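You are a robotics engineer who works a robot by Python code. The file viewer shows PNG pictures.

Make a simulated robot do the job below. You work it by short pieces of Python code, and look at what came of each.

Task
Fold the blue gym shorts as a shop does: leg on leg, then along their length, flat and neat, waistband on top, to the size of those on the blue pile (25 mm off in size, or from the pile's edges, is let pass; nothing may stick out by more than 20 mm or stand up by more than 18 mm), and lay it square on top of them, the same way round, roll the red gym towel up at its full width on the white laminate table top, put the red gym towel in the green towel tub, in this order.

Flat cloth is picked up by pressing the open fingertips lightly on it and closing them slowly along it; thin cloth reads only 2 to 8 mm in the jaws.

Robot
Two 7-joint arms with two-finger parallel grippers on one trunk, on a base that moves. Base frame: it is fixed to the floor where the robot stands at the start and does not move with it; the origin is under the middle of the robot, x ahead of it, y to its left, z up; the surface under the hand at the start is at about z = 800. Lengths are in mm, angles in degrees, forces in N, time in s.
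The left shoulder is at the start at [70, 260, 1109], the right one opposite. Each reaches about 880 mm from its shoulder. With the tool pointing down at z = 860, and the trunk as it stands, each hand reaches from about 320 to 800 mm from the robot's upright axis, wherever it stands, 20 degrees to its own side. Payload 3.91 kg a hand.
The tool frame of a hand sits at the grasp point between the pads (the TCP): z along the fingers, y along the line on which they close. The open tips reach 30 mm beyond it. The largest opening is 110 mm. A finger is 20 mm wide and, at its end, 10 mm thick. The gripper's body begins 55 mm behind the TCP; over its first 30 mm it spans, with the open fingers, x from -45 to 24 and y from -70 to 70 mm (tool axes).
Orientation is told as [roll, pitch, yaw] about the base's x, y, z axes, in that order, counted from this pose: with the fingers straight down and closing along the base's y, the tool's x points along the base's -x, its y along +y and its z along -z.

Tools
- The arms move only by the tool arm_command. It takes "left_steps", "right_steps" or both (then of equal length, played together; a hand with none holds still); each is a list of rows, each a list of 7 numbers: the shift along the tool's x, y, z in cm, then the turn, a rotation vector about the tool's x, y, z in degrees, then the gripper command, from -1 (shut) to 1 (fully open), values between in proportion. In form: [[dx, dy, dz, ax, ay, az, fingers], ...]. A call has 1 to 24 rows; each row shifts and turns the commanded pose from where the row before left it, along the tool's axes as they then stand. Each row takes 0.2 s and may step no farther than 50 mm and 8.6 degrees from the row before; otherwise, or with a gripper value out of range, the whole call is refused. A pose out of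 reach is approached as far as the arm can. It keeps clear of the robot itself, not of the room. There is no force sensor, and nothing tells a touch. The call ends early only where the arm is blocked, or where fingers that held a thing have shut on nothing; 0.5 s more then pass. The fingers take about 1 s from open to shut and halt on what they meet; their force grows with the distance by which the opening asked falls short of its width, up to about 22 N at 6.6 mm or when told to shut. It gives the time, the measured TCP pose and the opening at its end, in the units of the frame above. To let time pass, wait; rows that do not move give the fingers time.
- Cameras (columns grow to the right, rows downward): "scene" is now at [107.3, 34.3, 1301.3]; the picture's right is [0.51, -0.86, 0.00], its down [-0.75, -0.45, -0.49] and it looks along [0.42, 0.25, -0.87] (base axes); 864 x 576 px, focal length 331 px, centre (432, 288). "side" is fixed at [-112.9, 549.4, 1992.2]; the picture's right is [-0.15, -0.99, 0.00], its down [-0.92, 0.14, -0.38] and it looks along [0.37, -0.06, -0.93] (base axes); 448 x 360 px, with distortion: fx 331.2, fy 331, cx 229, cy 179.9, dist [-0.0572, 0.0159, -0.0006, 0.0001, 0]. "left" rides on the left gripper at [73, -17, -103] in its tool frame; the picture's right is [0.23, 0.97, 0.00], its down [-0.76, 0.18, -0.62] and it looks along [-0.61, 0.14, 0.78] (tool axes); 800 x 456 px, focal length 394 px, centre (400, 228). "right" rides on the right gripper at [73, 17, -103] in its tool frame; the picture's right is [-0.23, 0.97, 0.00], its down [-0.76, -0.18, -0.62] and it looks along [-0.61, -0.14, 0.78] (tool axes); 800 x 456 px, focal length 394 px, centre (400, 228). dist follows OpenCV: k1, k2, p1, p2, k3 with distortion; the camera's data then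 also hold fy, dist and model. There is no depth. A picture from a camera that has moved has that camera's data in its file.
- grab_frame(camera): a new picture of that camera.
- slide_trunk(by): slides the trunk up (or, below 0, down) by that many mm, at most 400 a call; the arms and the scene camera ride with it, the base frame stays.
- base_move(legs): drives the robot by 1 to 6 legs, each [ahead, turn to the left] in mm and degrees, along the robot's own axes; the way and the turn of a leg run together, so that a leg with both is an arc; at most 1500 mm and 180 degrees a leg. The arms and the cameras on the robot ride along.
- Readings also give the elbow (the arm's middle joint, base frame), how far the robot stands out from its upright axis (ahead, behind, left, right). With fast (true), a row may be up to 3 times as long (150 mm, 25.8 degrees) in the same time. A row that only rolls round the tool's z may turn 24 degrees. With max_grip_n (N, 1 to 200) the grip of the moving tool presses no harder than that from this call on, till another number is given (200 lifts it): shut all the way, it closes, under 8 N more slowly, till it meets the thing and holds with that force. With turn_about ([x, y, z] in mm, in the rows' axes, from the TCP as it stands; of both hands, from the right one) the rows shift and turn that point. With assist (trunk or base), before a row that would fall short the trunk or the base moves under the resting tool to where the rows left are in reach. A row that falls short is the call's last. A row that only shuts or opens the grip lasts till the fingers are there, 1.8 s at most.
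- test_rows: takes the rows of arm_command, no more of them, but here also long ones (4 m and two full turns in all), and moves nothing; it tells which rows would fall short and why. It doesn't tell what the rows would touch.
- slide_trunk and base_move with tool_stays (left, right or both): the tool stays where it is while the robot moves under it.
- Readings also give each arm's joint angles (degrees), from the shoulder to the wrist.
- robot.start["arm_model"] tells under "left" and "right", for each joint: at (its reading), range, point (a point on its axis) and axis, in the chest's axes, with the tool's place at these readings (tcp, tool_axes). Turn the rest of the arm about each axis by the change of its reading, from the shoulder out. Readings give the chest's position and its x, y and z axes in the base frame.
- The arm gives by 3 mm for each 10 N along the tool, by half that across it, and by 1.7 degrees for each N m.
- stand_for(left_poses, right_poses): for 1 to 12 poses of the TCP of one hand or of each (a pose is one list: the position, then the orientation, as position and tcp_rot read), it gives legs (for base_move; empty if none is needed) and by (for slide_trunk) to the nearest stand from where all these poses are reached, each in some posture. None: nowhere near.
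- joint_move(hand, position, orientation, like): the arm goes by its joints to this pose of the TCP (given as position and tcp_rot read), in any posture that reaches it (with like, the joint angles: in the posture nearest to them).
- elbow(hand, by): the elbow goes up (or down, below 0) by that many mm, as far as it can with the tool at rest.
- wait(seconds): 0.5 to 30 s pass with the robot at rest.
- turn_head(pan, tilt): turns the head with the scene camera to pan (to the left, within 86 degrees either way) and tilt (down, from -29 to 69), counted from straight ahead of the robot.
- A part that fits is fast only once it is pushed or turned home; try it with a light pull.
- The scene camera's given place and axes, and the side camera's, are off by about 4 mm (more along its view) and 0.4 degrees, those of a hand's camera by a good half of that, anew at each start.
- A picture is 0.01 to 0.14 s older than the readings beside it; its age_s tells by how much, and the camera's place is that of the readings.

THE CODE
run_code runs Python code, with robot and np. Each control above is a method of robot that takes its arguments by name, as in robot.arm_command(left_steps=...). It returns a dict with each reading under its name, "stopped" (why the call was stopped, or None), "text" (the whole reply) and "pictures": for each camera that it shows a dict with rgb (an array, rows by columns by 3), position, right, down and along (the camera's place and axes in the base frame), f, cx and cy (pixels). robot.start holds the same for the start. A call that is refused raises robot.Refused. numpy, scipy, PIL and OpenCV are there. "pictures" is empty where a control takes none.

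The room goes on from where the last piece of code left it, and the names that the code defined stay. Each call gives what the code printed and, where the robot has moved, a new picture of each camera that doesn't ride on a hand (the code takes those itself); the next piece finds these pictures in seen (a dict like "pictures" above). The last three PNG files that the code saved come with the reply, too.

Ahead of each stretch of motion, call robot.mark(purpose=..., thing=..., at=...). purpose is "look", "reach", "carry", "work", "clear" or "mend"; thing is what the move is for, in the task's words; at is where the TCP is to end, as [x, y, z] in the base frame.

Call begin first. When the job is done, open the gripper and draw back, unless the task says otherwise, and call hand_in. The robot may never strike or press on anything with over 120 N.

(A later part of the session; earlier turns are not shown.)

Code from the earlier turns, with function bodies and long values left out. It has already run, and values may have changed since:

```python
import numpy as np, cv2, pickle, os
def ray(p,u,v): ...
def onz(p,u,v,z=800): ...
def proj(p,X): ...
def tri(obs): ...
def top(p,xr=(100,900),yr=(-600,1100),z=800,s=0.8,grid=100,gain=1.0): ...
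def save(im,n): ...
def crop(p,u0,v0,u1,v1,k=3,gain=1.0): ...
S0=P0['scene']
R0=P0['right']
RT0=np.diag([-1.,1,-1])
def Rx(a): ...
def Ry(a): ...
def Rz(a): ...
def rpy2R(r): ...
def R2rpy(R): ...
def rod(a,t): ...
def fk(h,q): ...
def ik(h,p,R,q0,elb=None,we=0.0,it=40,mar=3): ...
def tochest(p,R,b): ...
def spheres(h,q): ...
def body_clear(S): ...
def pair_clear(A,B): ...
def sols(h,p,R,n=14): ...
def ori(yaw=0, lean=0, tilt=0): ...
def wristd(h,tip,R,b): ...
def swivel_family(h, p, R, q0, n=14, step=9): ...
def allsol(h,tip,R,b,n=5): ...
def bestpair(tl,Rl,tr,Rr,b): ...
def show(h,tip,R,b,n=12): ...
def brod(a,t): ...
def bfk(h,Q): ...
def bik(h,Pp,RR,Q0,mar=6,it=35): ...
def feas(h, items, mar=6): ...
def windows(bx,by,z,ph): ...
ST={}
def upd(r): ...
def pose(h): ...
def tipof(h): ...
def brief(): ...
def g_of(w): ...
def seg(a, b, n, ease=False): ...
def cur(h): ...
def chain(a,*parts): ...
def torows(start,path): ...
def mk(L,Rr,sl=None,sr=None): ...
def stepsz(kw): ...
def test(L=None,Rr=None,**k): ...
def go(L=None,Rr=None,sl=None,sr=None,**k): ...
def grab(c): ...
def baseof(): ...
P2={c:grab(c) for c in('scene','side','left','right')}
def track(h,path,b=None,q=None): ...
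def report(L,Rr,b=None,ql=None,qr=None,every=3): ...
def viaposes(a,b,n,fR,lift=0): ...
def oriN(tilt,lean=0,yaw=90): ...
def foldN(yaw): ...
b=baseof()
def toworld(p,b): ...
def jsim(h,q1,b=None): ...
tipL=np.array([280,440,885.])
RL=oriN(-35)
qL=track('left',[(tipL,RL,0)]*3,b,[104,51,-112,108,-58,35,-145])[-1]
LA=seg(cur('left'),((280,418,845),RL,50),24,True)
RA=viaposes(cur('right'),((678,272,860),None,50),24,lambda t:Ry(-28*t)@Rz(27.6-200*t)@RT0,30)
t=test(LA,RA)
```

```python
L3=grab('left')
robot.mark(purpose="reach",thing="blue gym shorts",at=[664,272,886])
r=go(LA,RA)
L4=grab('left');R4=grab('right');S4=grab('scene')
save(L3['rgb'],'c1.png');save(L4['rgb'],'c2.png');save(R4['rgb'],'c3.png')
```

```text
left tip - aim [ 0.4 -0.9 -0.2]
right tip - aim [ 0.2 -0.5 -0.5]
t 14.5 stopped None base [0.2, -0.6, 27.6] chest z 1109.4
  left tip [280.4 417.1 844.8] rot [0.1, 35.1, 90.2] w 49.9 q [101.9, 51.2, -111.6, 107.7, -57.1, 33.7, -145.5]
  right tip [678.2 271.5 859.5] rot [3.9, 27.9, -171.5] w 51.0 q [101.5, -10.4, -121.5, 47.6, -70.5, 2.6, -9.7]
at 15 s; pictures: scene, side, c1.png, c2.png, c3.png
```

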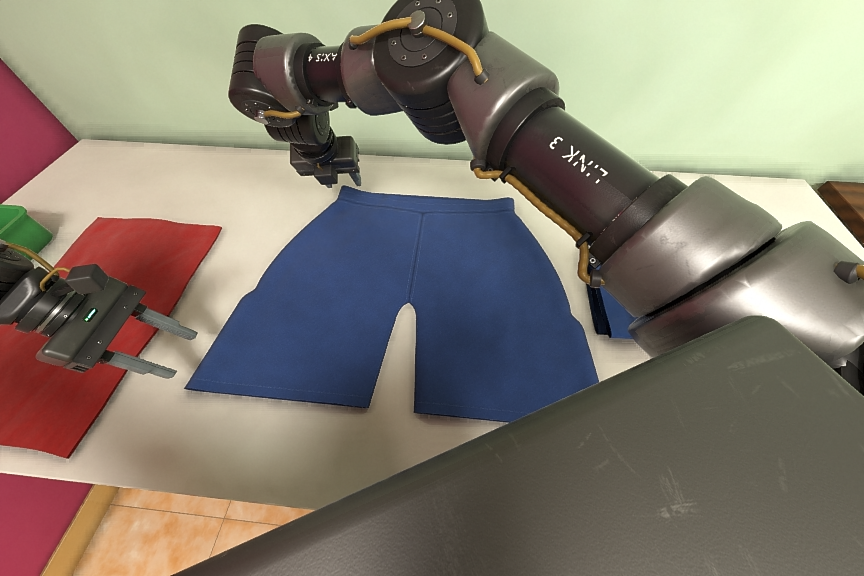

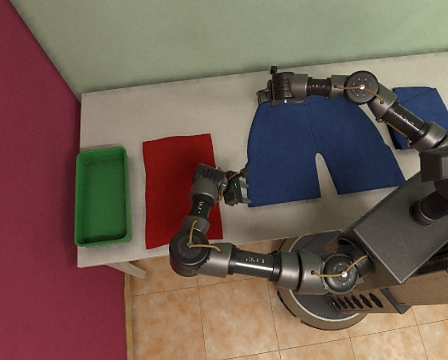

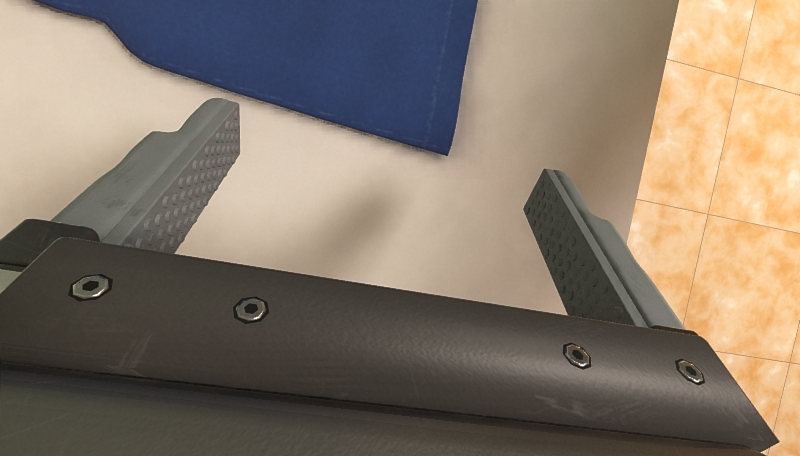

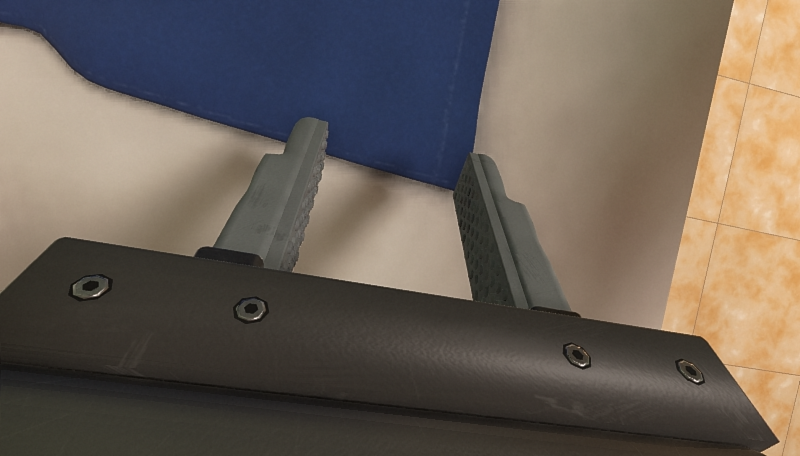

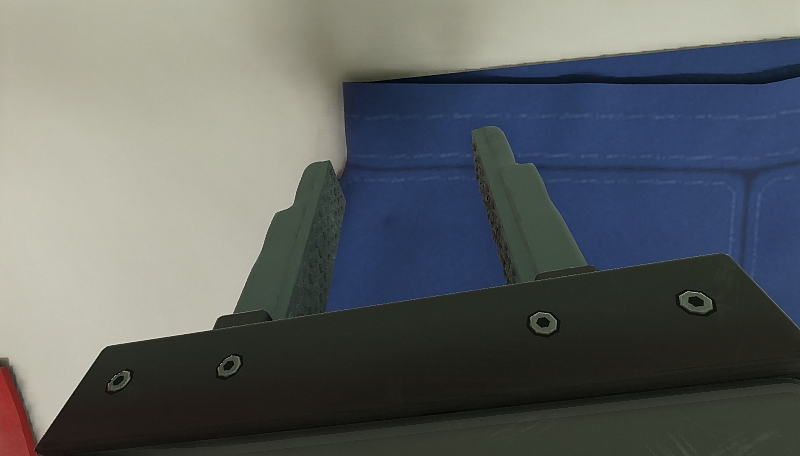

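```python
S2=P2['scene'];R2=P2['right']
print('hem corner',tri([(L3,448.5,156),(R2,641,47.5),(S4,184,389),(S0,283.5,269)]))
print('hem corner',tri([(L3,448.5,156),(R2,641,47.5)]))
print('wb corner',tri([(R4,344,82),(S4,342,185),(S0,472.5,135)]))
print('wb centre seam',tri([(R4,748,173),(S4,422,213),(R2,302,266),(R0,505,245)]))
print('wb low corner',tri([(R4,347,165),(S4,337,201),(S0,463,148)]))
print('towel corner',tri([(P2['left'],531,179),(P2['side'],146,249)]))
for z in (800,804,808):
    print(z,onz(L3,448.5,156,z).round(1),onz(R2,641,47.5,z).round(1),onz(S4,184,389,z).round(1),'|',onz(R4,344,82,z).round(1),onz(R4,748,173,z).round(1),onz(R2,302,266,z).round(1))
# finger tip check
for nm,p,h,w in(('L',L4,'left',49.9),('R',R4,'right',51)):
    pp,R=pose(h)
    print(nm,[proj(p,pp+R@np.array([sx*10,sy*w/2,30])).round(1).tolist() for sy in(-1,1) for sx in(1,-1)])
save(np.hstack([top(L4,xr=(180,460),yr=(300,500),z=804,s=3,grid=20,gain=1.4),top(R4,xr=(560,840),yr=(150,350),z=804,s=3,grid=20,gain=1.4)]),'t1.png')
save(crop(R4,300,40,800,240,3,1.8),'c1.png')
```

```text
hem corner (array([243.5, 421.6, 808.1]), [1.0, 1.0, 0.6, 0.5])
hem corner (array([243.6, 421.7, 808.7]), [0.9, 0.9])
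wb corner (array([716.8, 293.7, 827.5]), [0.5, 0.1, 0.5])
wb centre seam (array([659.4, 104.2, 809.9]), [0.2, 2.0, 1.9, 1.1])
wb low corner (array([680.1, 298.4, 814.5]), [1.0, 1.8, 2.2])
towel corner (array([144.1, 814.6, 793.7]), [2.1, 2.1])
800 [242.5 420.  800. ] [243.6 427.5 800. ] [244.9 427.9 800. ] | [721.9 298.9 800. ] [658.2  96.7 800. ] [666.8 103.7 800. ]
804 [243.4 420.6 804. ] [243.2 425.  804. ] [243.8 424.8 804. ] | [721.1 298.2 804. ] [658.6  99.8 804. ] [662.7 104.1 804. ]
808 [244.3 421.2 808. ] [242.8 422.5 808. ] [242.8 421.7 808. ] | [720.4 297.5 808. ] [659.1 103.  808. ] [658.6 104.4 808. ]
L [[338.3, 126.5], [331.5, 173.8], [470.8, 154.9], [454.3, 198.0]]
R [[326.2, 157.1], [343.0, 200.0], [461.4, 128.0], [468.3, 175.2]]
at 15 s; pictures: t1.png, c1.png
```

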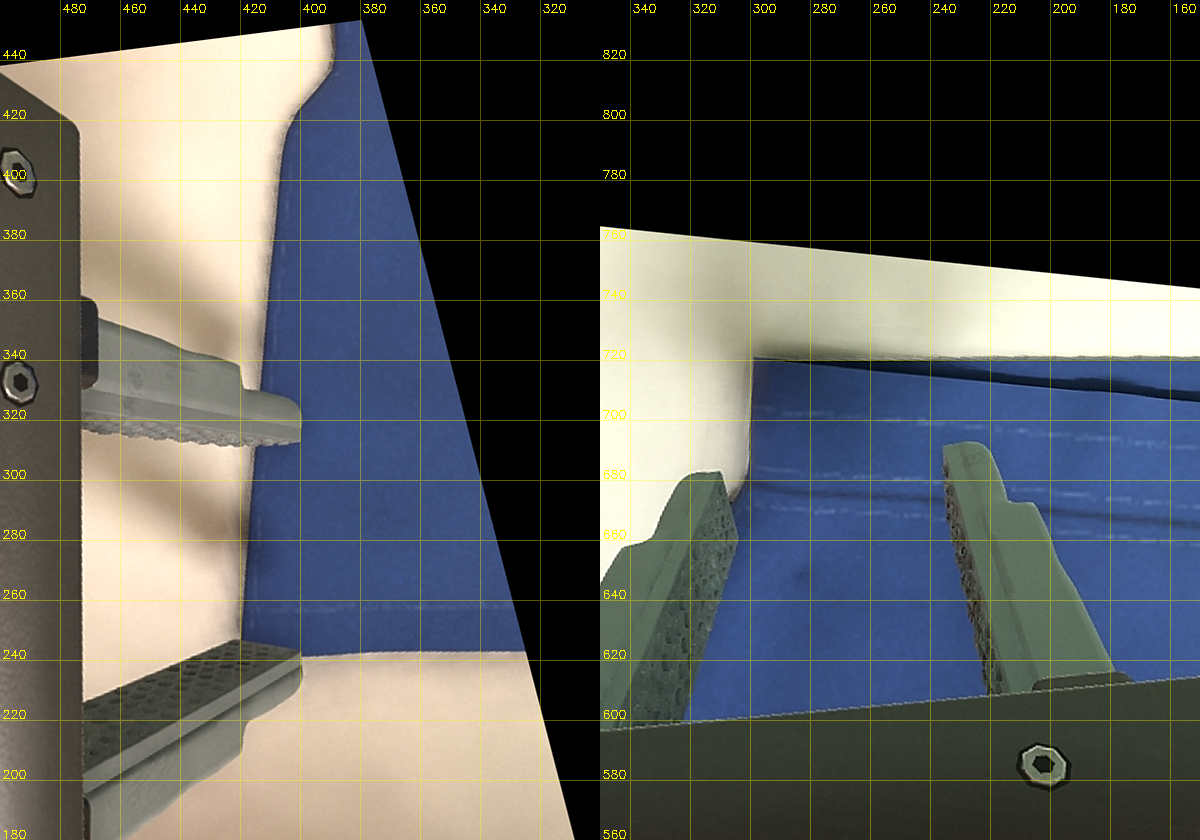

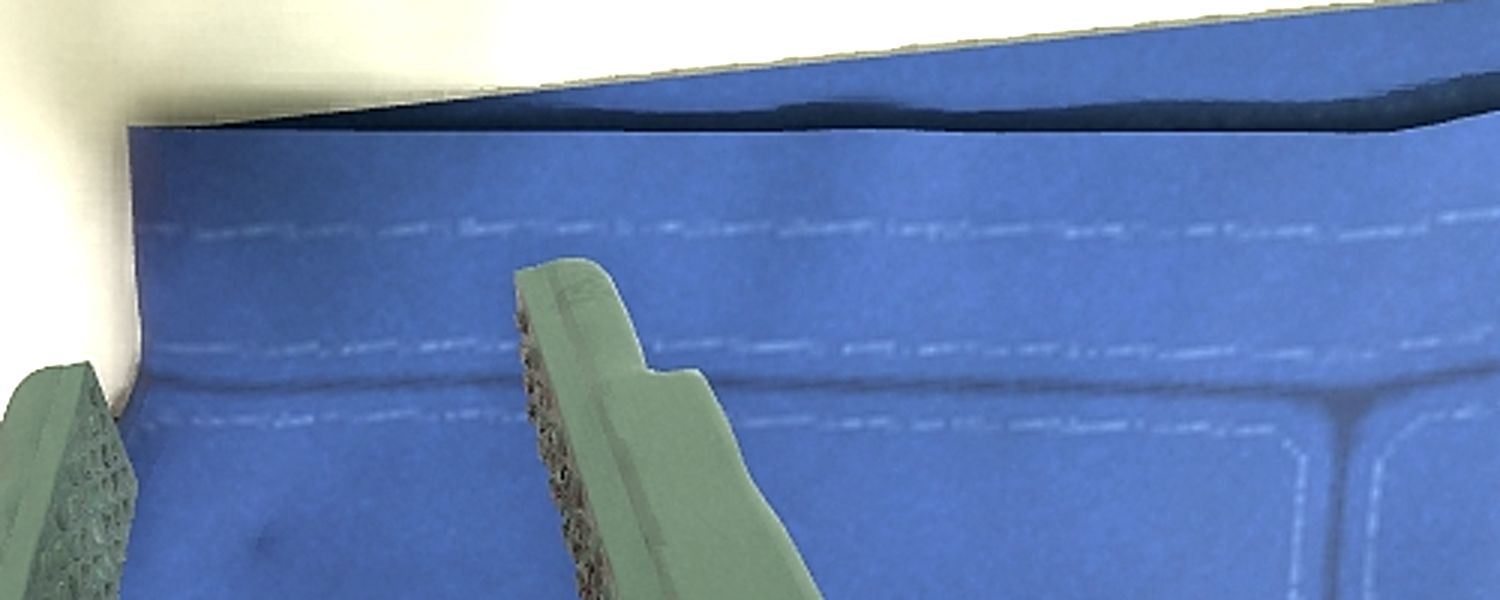

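```python
def lowz(R): return 10*abs(R[2,0])   # how far the tip's lowest edge is under its centre
RN=oriN(-35);RF=ori(180,28,0)
robot.mark(purpose="reach",thing="blue gym shorts",at=[270,414,832])
LA=chain(cur('left'),(((270,399,820),RN,42),4),(((270,397,801+lowz(RN)),RN,42),4))
RA=chain(cur('right'),(((695,279,826),RF,50),4),(((700,279,801+lowz(RF)),RF,50),4))
test(LA,RA)
r=go(LA,RA)
L5=grab('left');R5=grab('right')
save(np.vstack([crop(L5,200,40,600,260,2,1.5),crop(R5,200,40,600,260,2,1.5)]),'c1.png')
```

```text
left_steps 8 max mm 8.1 max deg 0.0
right_steps 8 max mm 9.6 max deg 1.9
every row is in reach
left tip - aim [-0.4 -0.1  1.4]
right tip - aim [-0.3 -0.6  1.5]
t 16.6 stopped None base [0.1, -0.6, 27.6] chest z 1109.6
  left tip [269.6 396.9 808.1] rot [0.2, 35.2, 90.2] w 41.9 q [96.8, 51.1, -111.7, 110.7, -53.6, 28.1, -144.3]
  right tip [699.7 278.4 807.2] rot [0.5, 27.7, -179.5] w 51.0 q [92.6, -16.1, -127.1, 28.4, -66.3, 6.8, -11.6]
at 17 s; pictures: scene, side, c1.png
```

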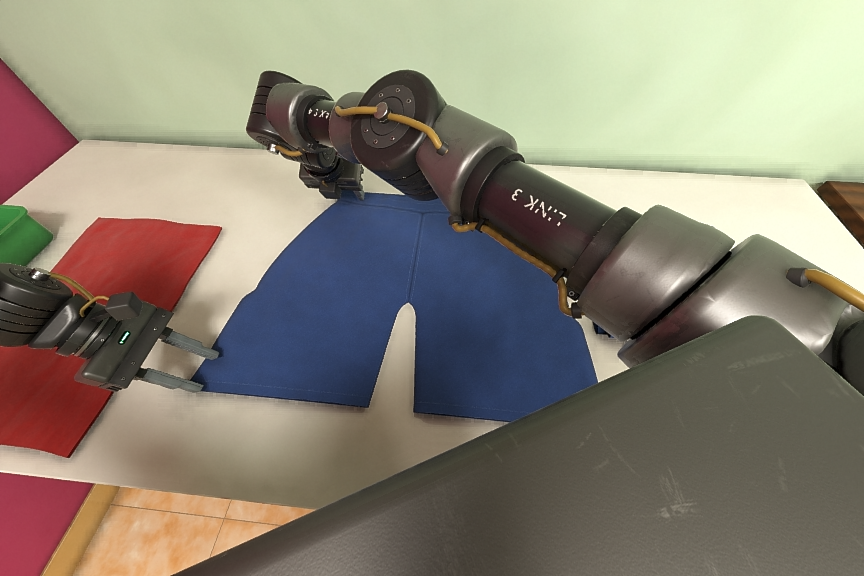

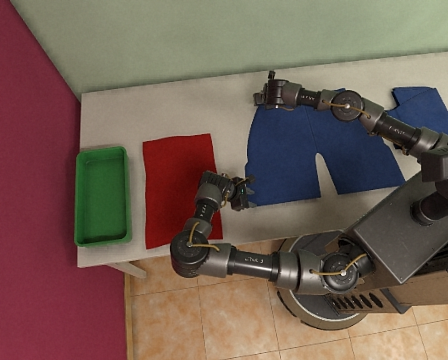

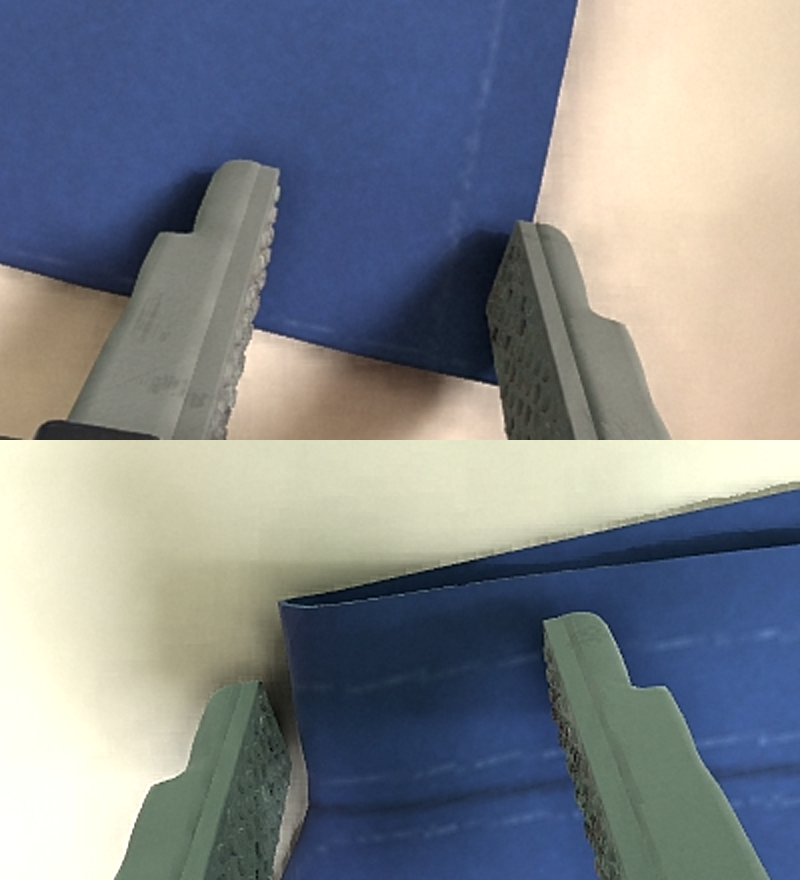

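```python
robot.mark(purpose="work",thing="blue gym shorts",at=[284,414,832])
a=cur('left');c=cur('right')
LA=chain(a,((a[0]+[0,0,-1.2],a[1],42),1),((a[0]+[14,0,-1.2],a[1],0),8),((a[0]+[14,0,-1.2],a[1],0),3))
RA=chain(c,((c[0]+[0,0,-1.2],c[1],50),1),((c[0]+[0,-17,-1.2],c[1],0),8),((c[0]+[0,-17,-1.2],c[1],0),3))
r=go(LA,RA);print(r['text'][:300])
L5=grab('left');R5=grab('right')
save(np.vstack([crop(L5,200,40,600,300,2,1.5),crop(R5,200,40,600,300,2,1.5)]),'c1.png')
```

```text
left tip - aim [-1.2  0.1  1. ]
right tip - aim [-0.9  1.5  1.4]
t 19.5 stopped None base [0.2, -0.6, 27.6] chest z 1110.3
  left tip [282.3 397.  807.9] rot [0.1, 35.3, 89.9] w 6.2 q [97.3, 49.0, -113.1, 108.1, -52.4, 29.3, -144.7]
  right tip [698.8 262.9 807.4] rot [-0.3, 28.1, 180.0] w 9.0 q [94.6, -10.2, -122.6, 40.5, -66.4, 0.2, -7.1]
time_s: 19.5
left_position: [282.4, 414.3, 832.4]
left_tcp_rot: [0.1, 35.3, 89.9]
left_grip_width: 6.2
left_joint angles: [97.3, 49.0, -113.1, 108.1, -52.4, 29.3, -144.7]
left_elbow: [57.0, 624.0, 1133.0]
right_position: [684.7, 262.7, 833.9]
right_tcp_rot: [-0.3, 28.1, 180.0]
right_grip_width: 9.0
at 20 s; pictures: scene, side, c1.png
```

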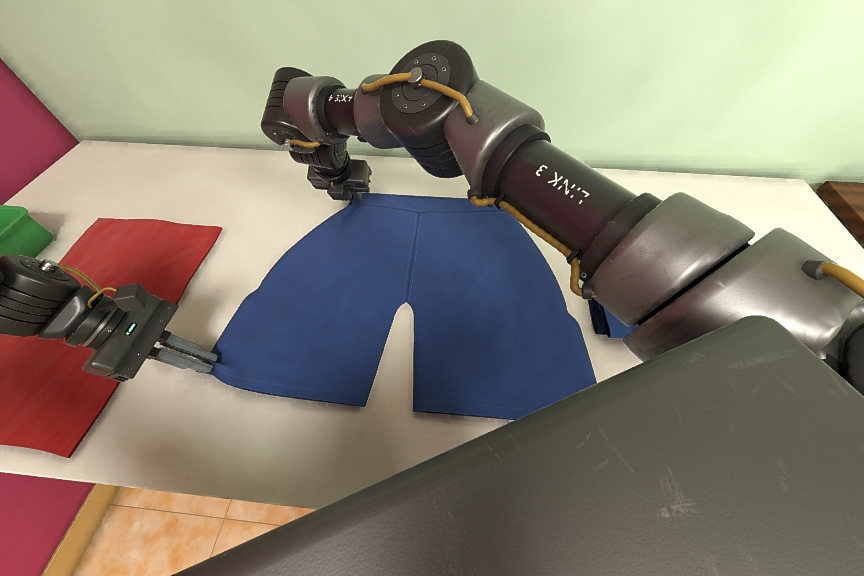

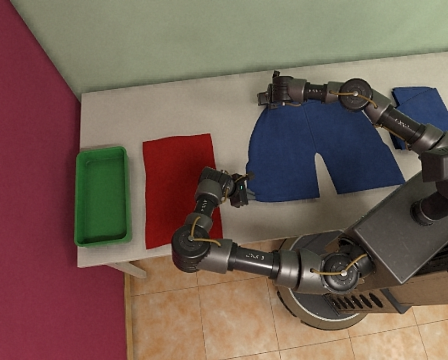

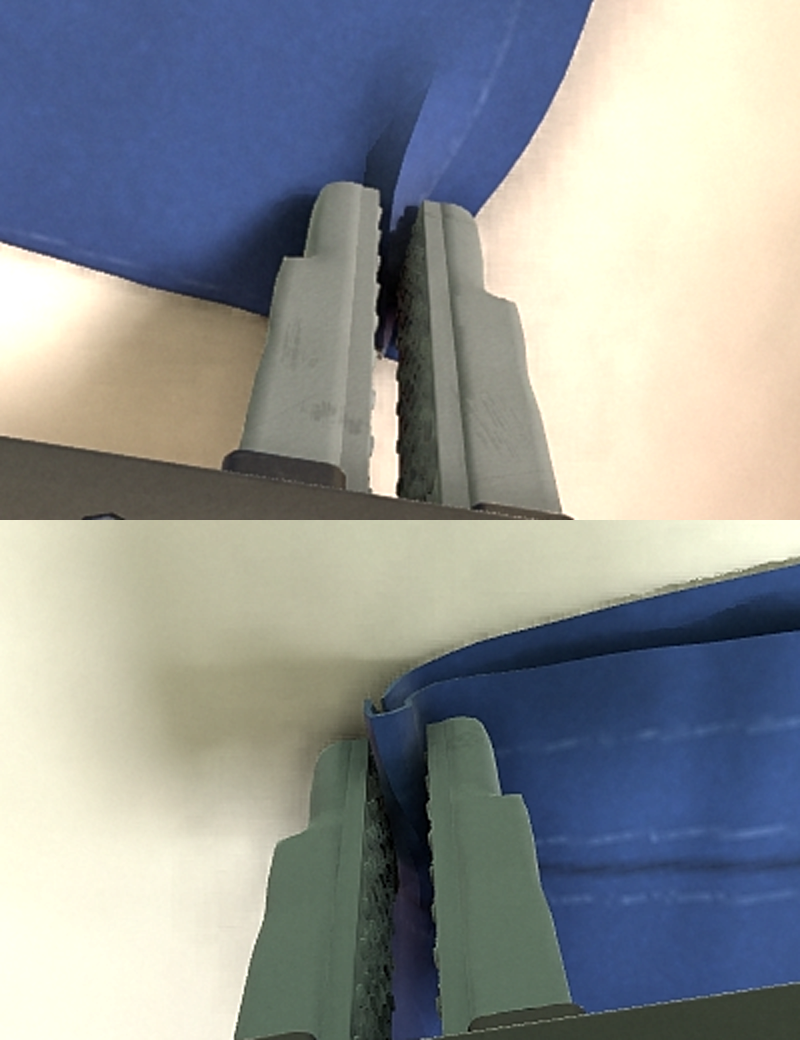

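```python
S5=grab('scene')
save(top(S5,xr=(180,800),yr=(-300,500),z=808,s=1.6,grid=50,gain=1.2),'t1.png')
def pathN(ys,zs,tilts,leans,x=283): return [(np.array([x,y,z]),oriN(t,l),0) for y,z,t,l in zip(ys,zs,tilts,leans)]
def pathF(ys,zs,tilts,leans,x=699): return [(np.array([x,y,z]),ori(180,l,t),0) for y,z,t,l in zip(ys,zs,tilts,leans)]
yc=110
# left: diamond path; right: smaller diamond
n=24
yN=np.linspace(397,-55,n+1)[1:]
dN=397-yc
def dia(y,d,bul=0.10):
    u=np.abs(y-yc)/d
    return (d-np.sqrt((y-yc)**2+18**2)+8*0)*1.0+bul*d*4*u*(1-u)*0.5+18*u
zN=808+dia(yN,dN)
dF=263-yc
yF=np.interp(yN,[-55,20,200,300,397],[-25,35,185,245,263])
zF=807.5+np.maximum(dia(yF,dF),0)
LA=pathN(yN,zN,np.interp(yN,[-55,10,104,190,397],[-45,-45,-40,-35,-35]),np.interp(yN,[-55,104,397],[-15,-15,0]))
RA=pathF(yF,zF,np.interp(yF,[-25,110,263],[20,5,0]),np.full(n,28))
for l,r_ in zip(LA,RA): print(l[0].round(),r_[0].round(),np.linalg.norm(l[0]-r_[0]).round())
print(np.linalg.norm(tipof('left')-tipof('right')))
report(LA,RA);test(LA,RA)
```

```text
[283. 378. 847.] [699. 260. 828.] 433.0
[283. 359. 867.] [699. 256. 832.] 430.0
[283. 340. 887.] [699. 253. 836.] 428.0
[283. 322. 907.] [699. 249. 839.] 428.0
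[283. 303. 926.] [699. 246. 843.] 428.0
[283. 284. 945.] [699. 235. 853.] 429.0
[283. 265. 963.] [699. 224. 864.] 429.0
[283. 246. 980.] [699. 213. 875.] 430.0
[283. 228. 997.] [699. 202. 885.] 432.0
[ 283.  209. 1014.] [699. 190. 895.] 433.0
[ 283.  190. 1030.] [699. 177. 907.] 434.0
[ 283.  171. 1045.] [699. 161. 919.] 435.0
[ 283.  152. 1059.] [699. 145. 931.] 435.0
[ 283.  133. 1071.] [699. 129. 940.] 436.0
[ 283.  114. 1078.] [699. 114. 943.] 437.0
[ 283.   96. 1076.] [699.  98. 943.] 437.0
[ 283.   77. 1065.] [699.  82. 935.] 436.0
[ 283.   58. 1052.] [699.  67. 925.] 435.0
[ 283.   39. 1037.] [699.  51. 913.] 434.0
[ 283.   20. 1021.] [699.  35. 900.] 434.0
[ 283.    2. 1005.] [699.  20. 887.] 433.0
[283. -17. 989.] [699.   5. 873.] 432.0
[283. -36. 971.] [699. -10. 859.] 432.0
[283. -55. 953.] [699. -25. 843.] 431.0
437.5704544064331
0 [101, 49, -110, 112, -55, 31, -138] 0 [97, -9, -121, 43, -68, 0, -7] 0 pair 257 body 133 36
3 [106, 44, -105, 119, -55, 33, -122] 0 [100, -6, -121, 49, -68, 0, -4] 0 pair 224 body 125 41
6 [111, 38, -100, 122, -52, 37, -107] 0 [105, -1, -122, 61, -67, 0, 2] 0 pair 205 body 115 48
9 [115, 31, -95, 122, -49, 42, -93] 0 [111, 5, -124, 73, -66, 1, 6] 0 pair 194 body 101 57
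12 [117, 25, -89, 120, -45, 45, -81] 0 [117, 13, -124, 84, -65, 0, 9] 0 pair 190 body 89 68
15 [115, 19, -86, 119, -40, 42, -72] 0 [120, 21, -124, 94, -64, -2, 9] 0 pair 189 body 78 83
18 [110, 12, -87, 120, -37, 31, -69] 0 [116, 33, -121, 103, -62, -11, 8] 0 pair 194 body 68 106
21 [104, 4, -90, 119, -35, 20, -70] 0 [109, 45, -117, 109, -58, -19, 2] 0 pair 165 body 55 128
23 [101, -3, -92, 117, -35, 15, -71] 0 [103, 54, -113, 111, -53, -23, -5] 0 pair 141 body 44 140
left_steps 24 max mm 43.1 max deg 1.5
right_steps 24 max mm 22.1 max deg 1.7
every row is in reach
at 20 s; pictures: scene, side, t1.png
```

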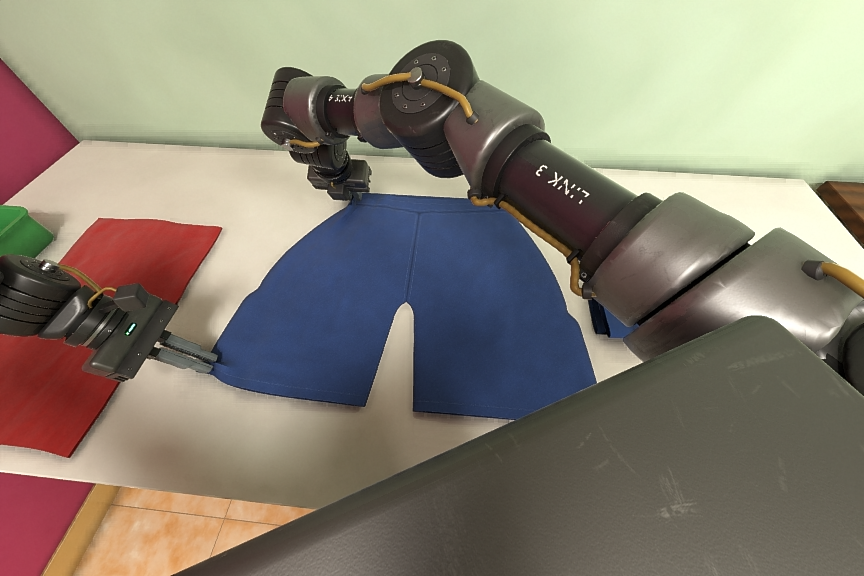

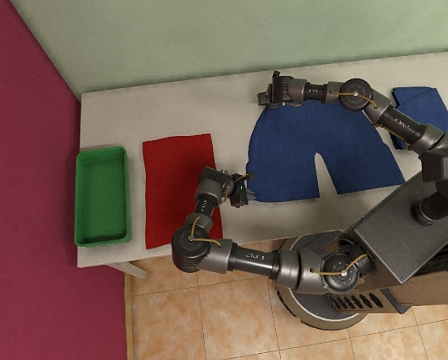

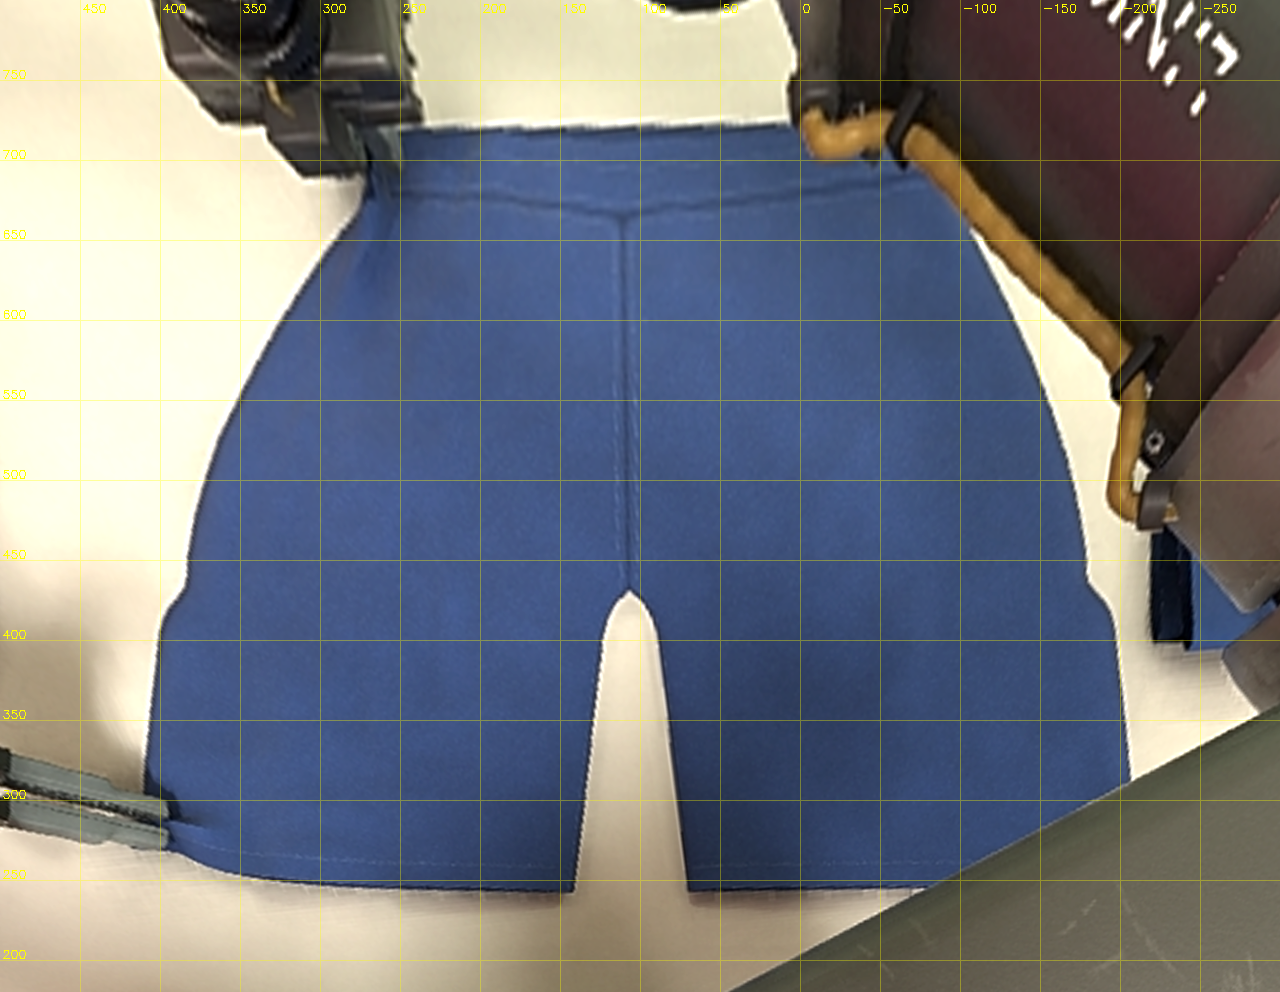

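```python
LA0=[(np.array([283,392,818.]),oriN(-35),0),(np.array([283,384,834.]),oriN(-35),0)]+LA[:15]
RA0=[(np.array([699,262,813.]),RF,0),(np.array([699,261,821.]),RF,0)]+RA[:15]
LB,RB=LA[15:],RA[15:]
robot.mark(purpose="work",thing="blue gym shorts",at=[290,133,1100])
r=go(LA0,RA0)
L6=grab('left');R6=grab('right')
save(np.vstack([crop(L6,0,0,800,400,1,1.5),crop(R6,0,0,800,400,1,1.5)]),'c1.png')
save(crop(grab('side'),200,60,448,240,5,1.4),'c2.png')
```

```text
left tip - aim [-0.  -1.7 -4.8]
right tip - aim [ 0.7  1.1 -1.5]
t 23.6 stopped None base [0.2, -0.6, 27.6] chest z 1109.9
  left tip [ 283.   112.8 1072.8] rot [18.2, 37.8, 101.4] w 4.0 q [114.2, 20.7, -83.4, 118.6, -44.8, 43.2, -75.1]
  right tip [699.7 114.9 941.8] rot [-5.0, 27.4, 177.7] w 5.3 q [115.9, 19.4, -117.2, 88.4, -70.7, -3.0, 6.0]
at 25 s; pictures: scene, side, c1.png, c2.png
```

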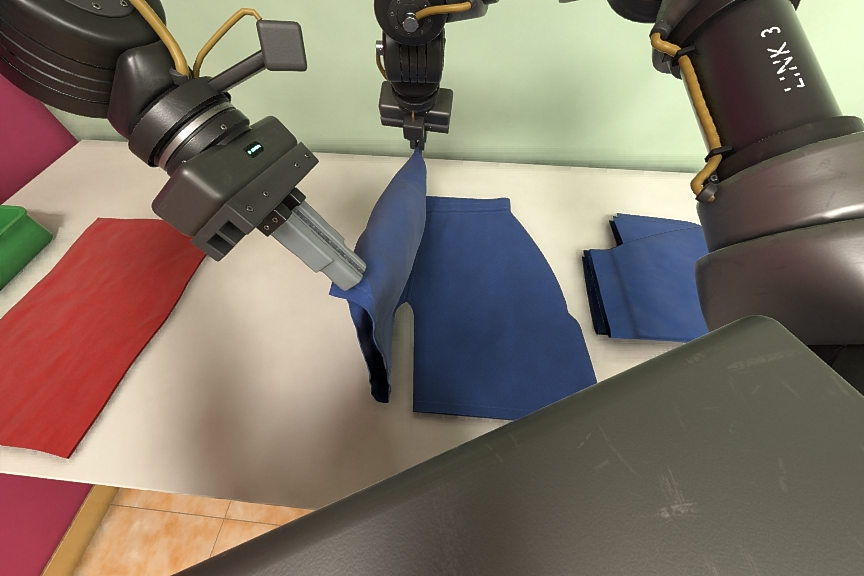

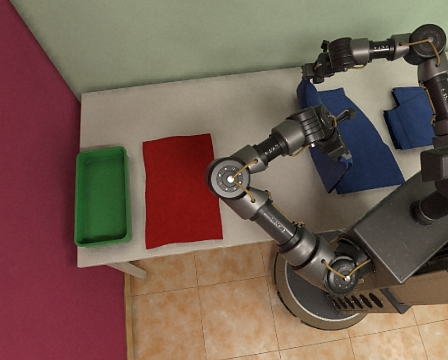

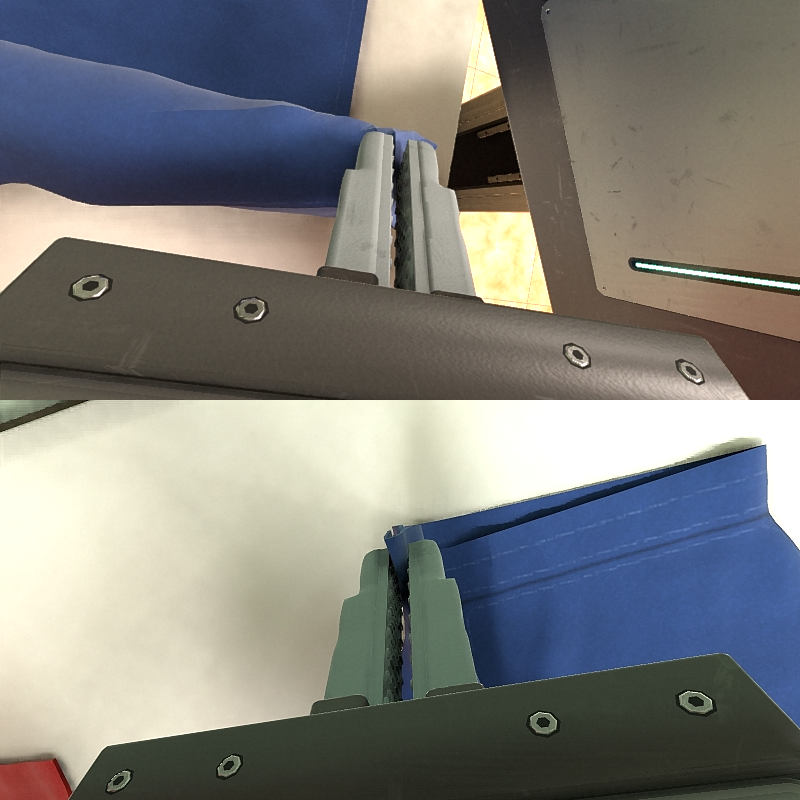

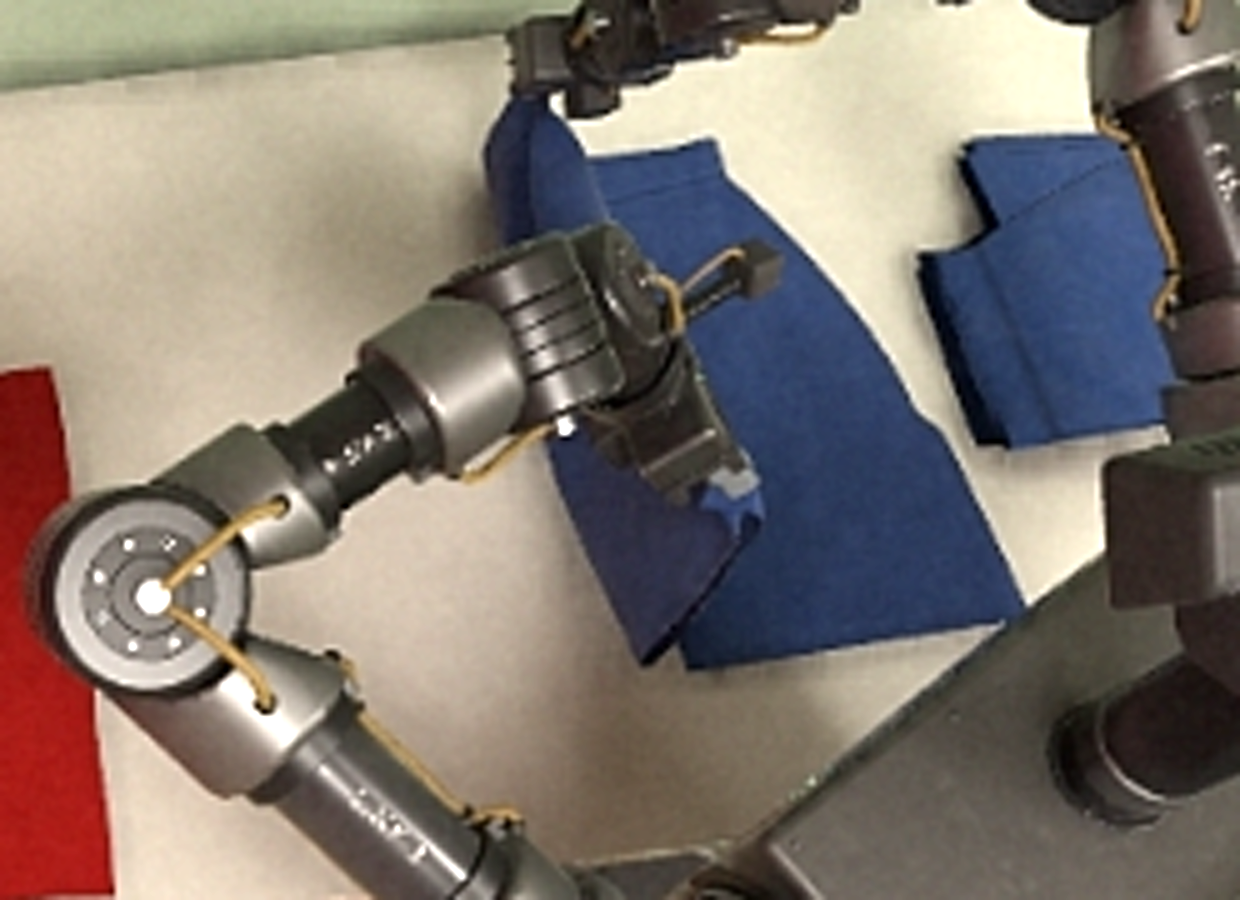

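```python
S6=grab('scene');D6=grab('side');brief()
print(tri([(S6,381,402),(D6,200+648/5,60+662/5)]))
print('wb right corner',tri([(S6,510,198),(R6,766,45),(D6,200+715/5,60+141/5)]))
print('wb right low corner',tri([(S6,511,211),(R6,768,112)]))
save(crop(S6,300,130,560,430,3,1.5),'c1.png')
save(top(S6,xr=(180,800),yr=(-300,300),z=808,s=1.6,grid=50,gain=1.2),'t1.png')
```

```text
t 23.6 stopped None base [0.2, -0.6, 27.6] chest z 1109.9
  left tip [ 283.   112.8 1072.8] rot [18.2, 37.8, 101.4] w 4.0 q [114.2, 20.7, -83.4, 118.6, -44.8, 43.2, -75.1]
  right tip [699.7 114.9 941.8] rot [-5.0, 27.4, 177.7] w 5.3 q [115.9, 19.4, -117.2, 88.4, -70.7, -3.0, 6.0]
(array([246.8, 115.3, 833.4]), [1.0, 1.0])
wb right corner (array([722.4, -84.9, 812.4]), [4.3, 1.0, 5.3])
wb right low corner (array([685.3, -87.7, 811.2]), [1.2, 1.2])
at 27 s; pictures: c1.png, t1.png
```

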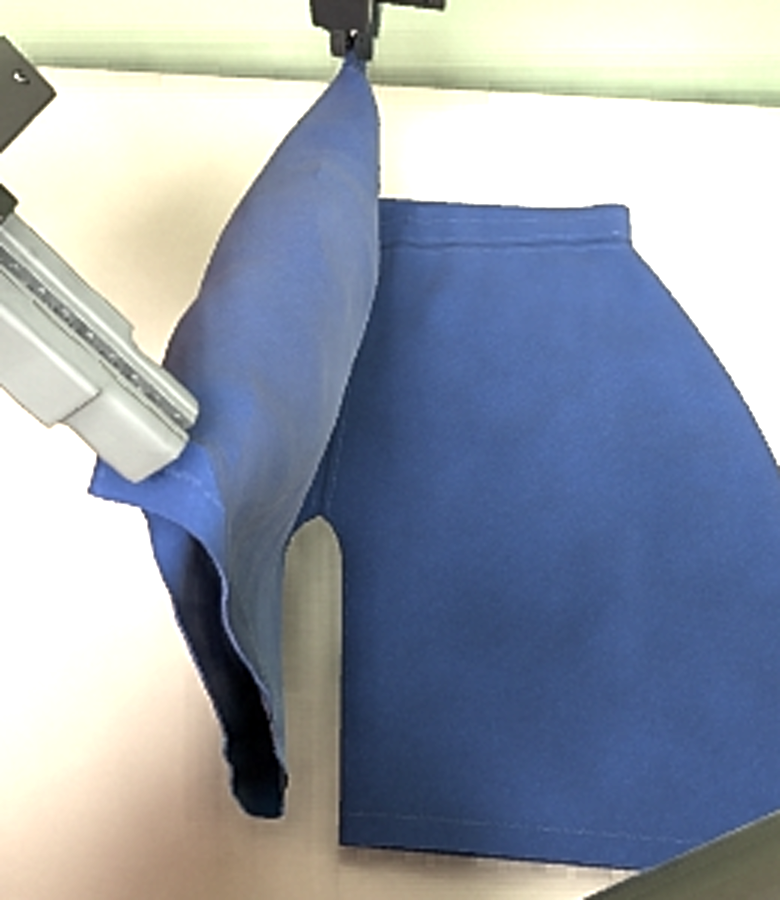

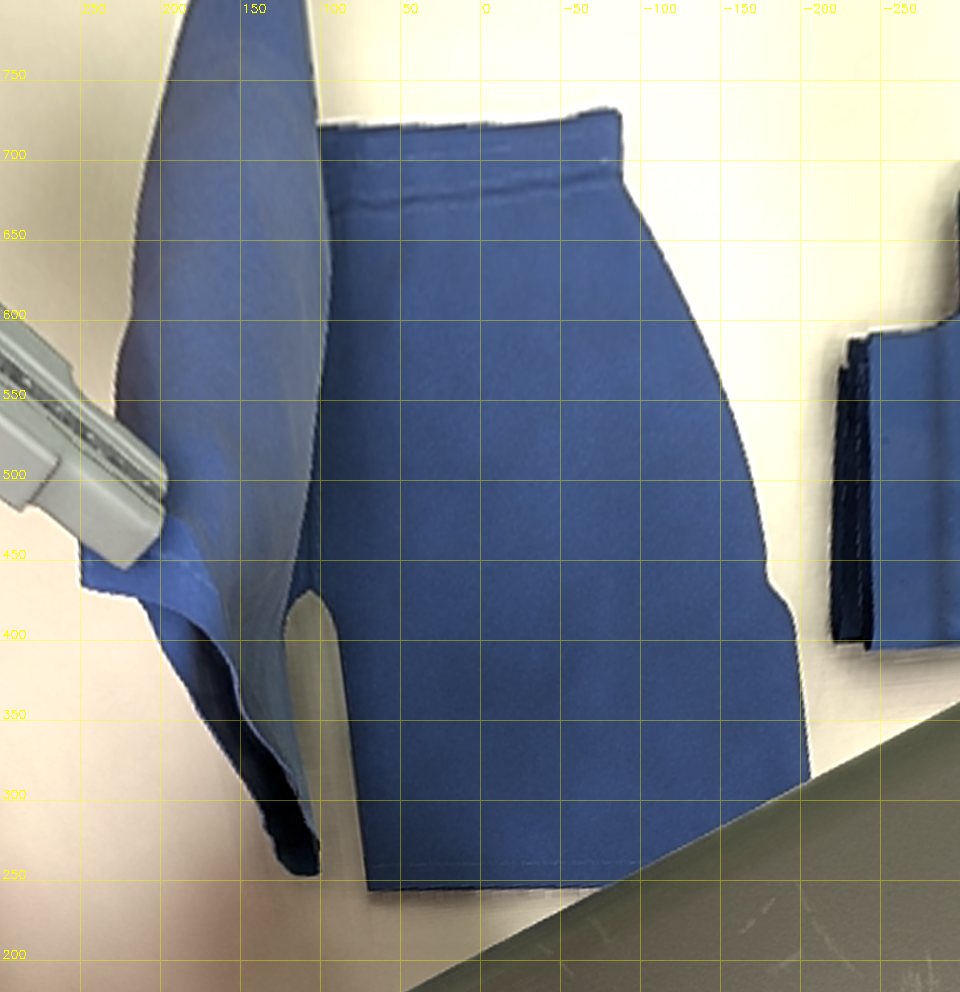

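```python
LB2=[(p[0]+[0,0,-3],p[1],0) for p in LB]+[(np.array([283,-64,941.]),oriN(-45,-15),0),(np.array([283,-70,935.]),oriN(-45,-15),0)]
RB2=RB[:-1]+[(np.array([700,-24,843.]),ori(180,28,21),0),(np.array([701,-36,831.]),ori(180,27,25),0),(np.array([701,-44,822.]),ori(180,26,28),0)]
test(LB2,RB2);report(LB2,RB2)
# lowest points of the right hand at the end
def lowpts(tip,R):
    p=np.array(tip)-30*R[:,2]
    pts=[(x,y,z) for x in(-45,24) for y in(-70,70) for z in(-55,-85)]+[(73+dx,dy,-103) for dx in(-20,25) for dy in(-40,40)]
    W=np.array([p+R@np.array(c) for c in pts]);return W[np.argmin(W[:,2])].round()
print(lowpts(*RB2[-1][:2]))
```

```text
left_steps 11 max mm 25.9 max deg 1.4
right_steps 11 max mm 22.1 max deg 4.1
every row is in reach
0 [113, 19, -83, 119, -43, 42, -73] 0 [119, 22, -122, 94, -65, -3, 9] 0 pair 189 body 79 84
3 [109, 12, -85, 120, -39, 31, -70] 0 [116, 33, -121, 103, -62, -11, 8] 0 pair 194 body 68 106
6 [104, 4, -89, 119, -36, 20, -70] 0 [110, 45, -117, 109, -58, -19, 2] 0 pair 165 body 55 128
9 [99, -4, -93, 116, -36, 13, -72] 0 [98, 59, -109, 111, -47, -22, -12] 0 pair 141 body 42 148
10 [98, -5, -93, 115, -36, 12, -73] 0 [94, 62, -106, 110, -43, -21, -16] 0 pair 141 body 41 152
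[ 623. -132.  839.]
at 27 s; pictures: scene, side
```

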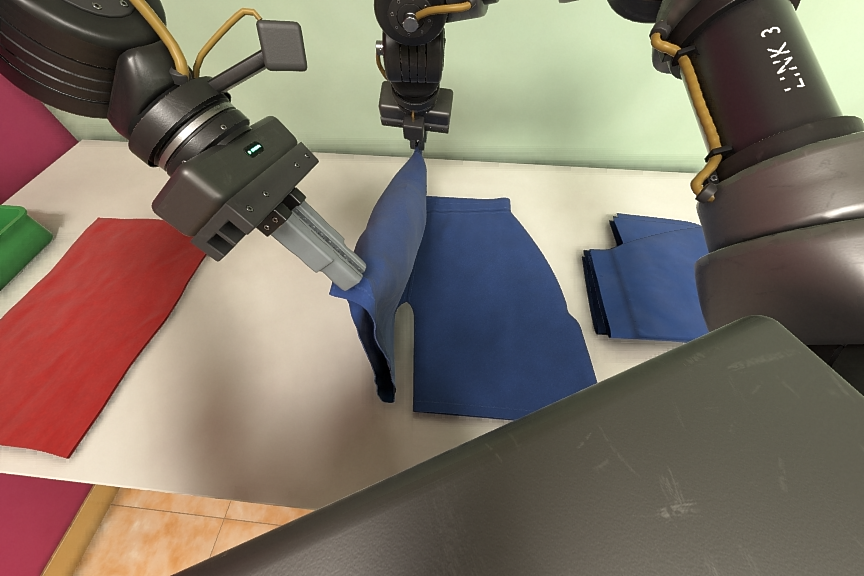

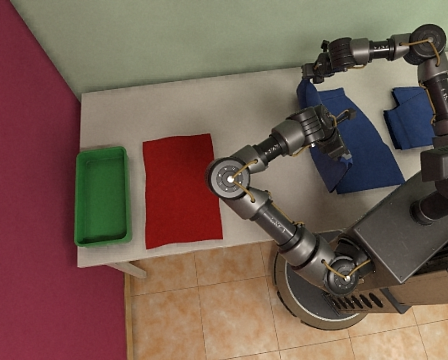

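```python
robot.mark(purpose="work",thing="blue gym shorts",at=[688,-56,845])
r=go(LB2,RB2)
L7=grab('left');R7=grab('right');S7=grab('scene');D7=grab('side')
save(np.vstack([crop(L7,0,0,800,400,1,1.5),crop(R7,0,0,800,400,1,1.5)]),'c1.png')
save(crop(D7,260,60,448,240,5,1.4),'c2.png')
```

```text
left tip - aim [ 0.7  0.1 -0.9]
right tip - aim [ 1.1 -1.1  0. ]
t 29.2 stopped None base [0.2, -0.6, 27.6] chest z 1108.8
  left tip [283.7 -69.9 934.1] rot [20.6, 42.7, 104.2] w 4.0 q [97.2, -5.7, -91.3, 114.8, -38.5, 12.4, -73.1]
  right tip [702.1 -45.1 822. ] rot [-30.8, 23.2, 167.0] w 5.3 q [102.3, 61.0, -119.3, 110.9, -37.1, -19.9, -14.1]
at 29 s; pictures: scene, side, c1.png, c2.png
```

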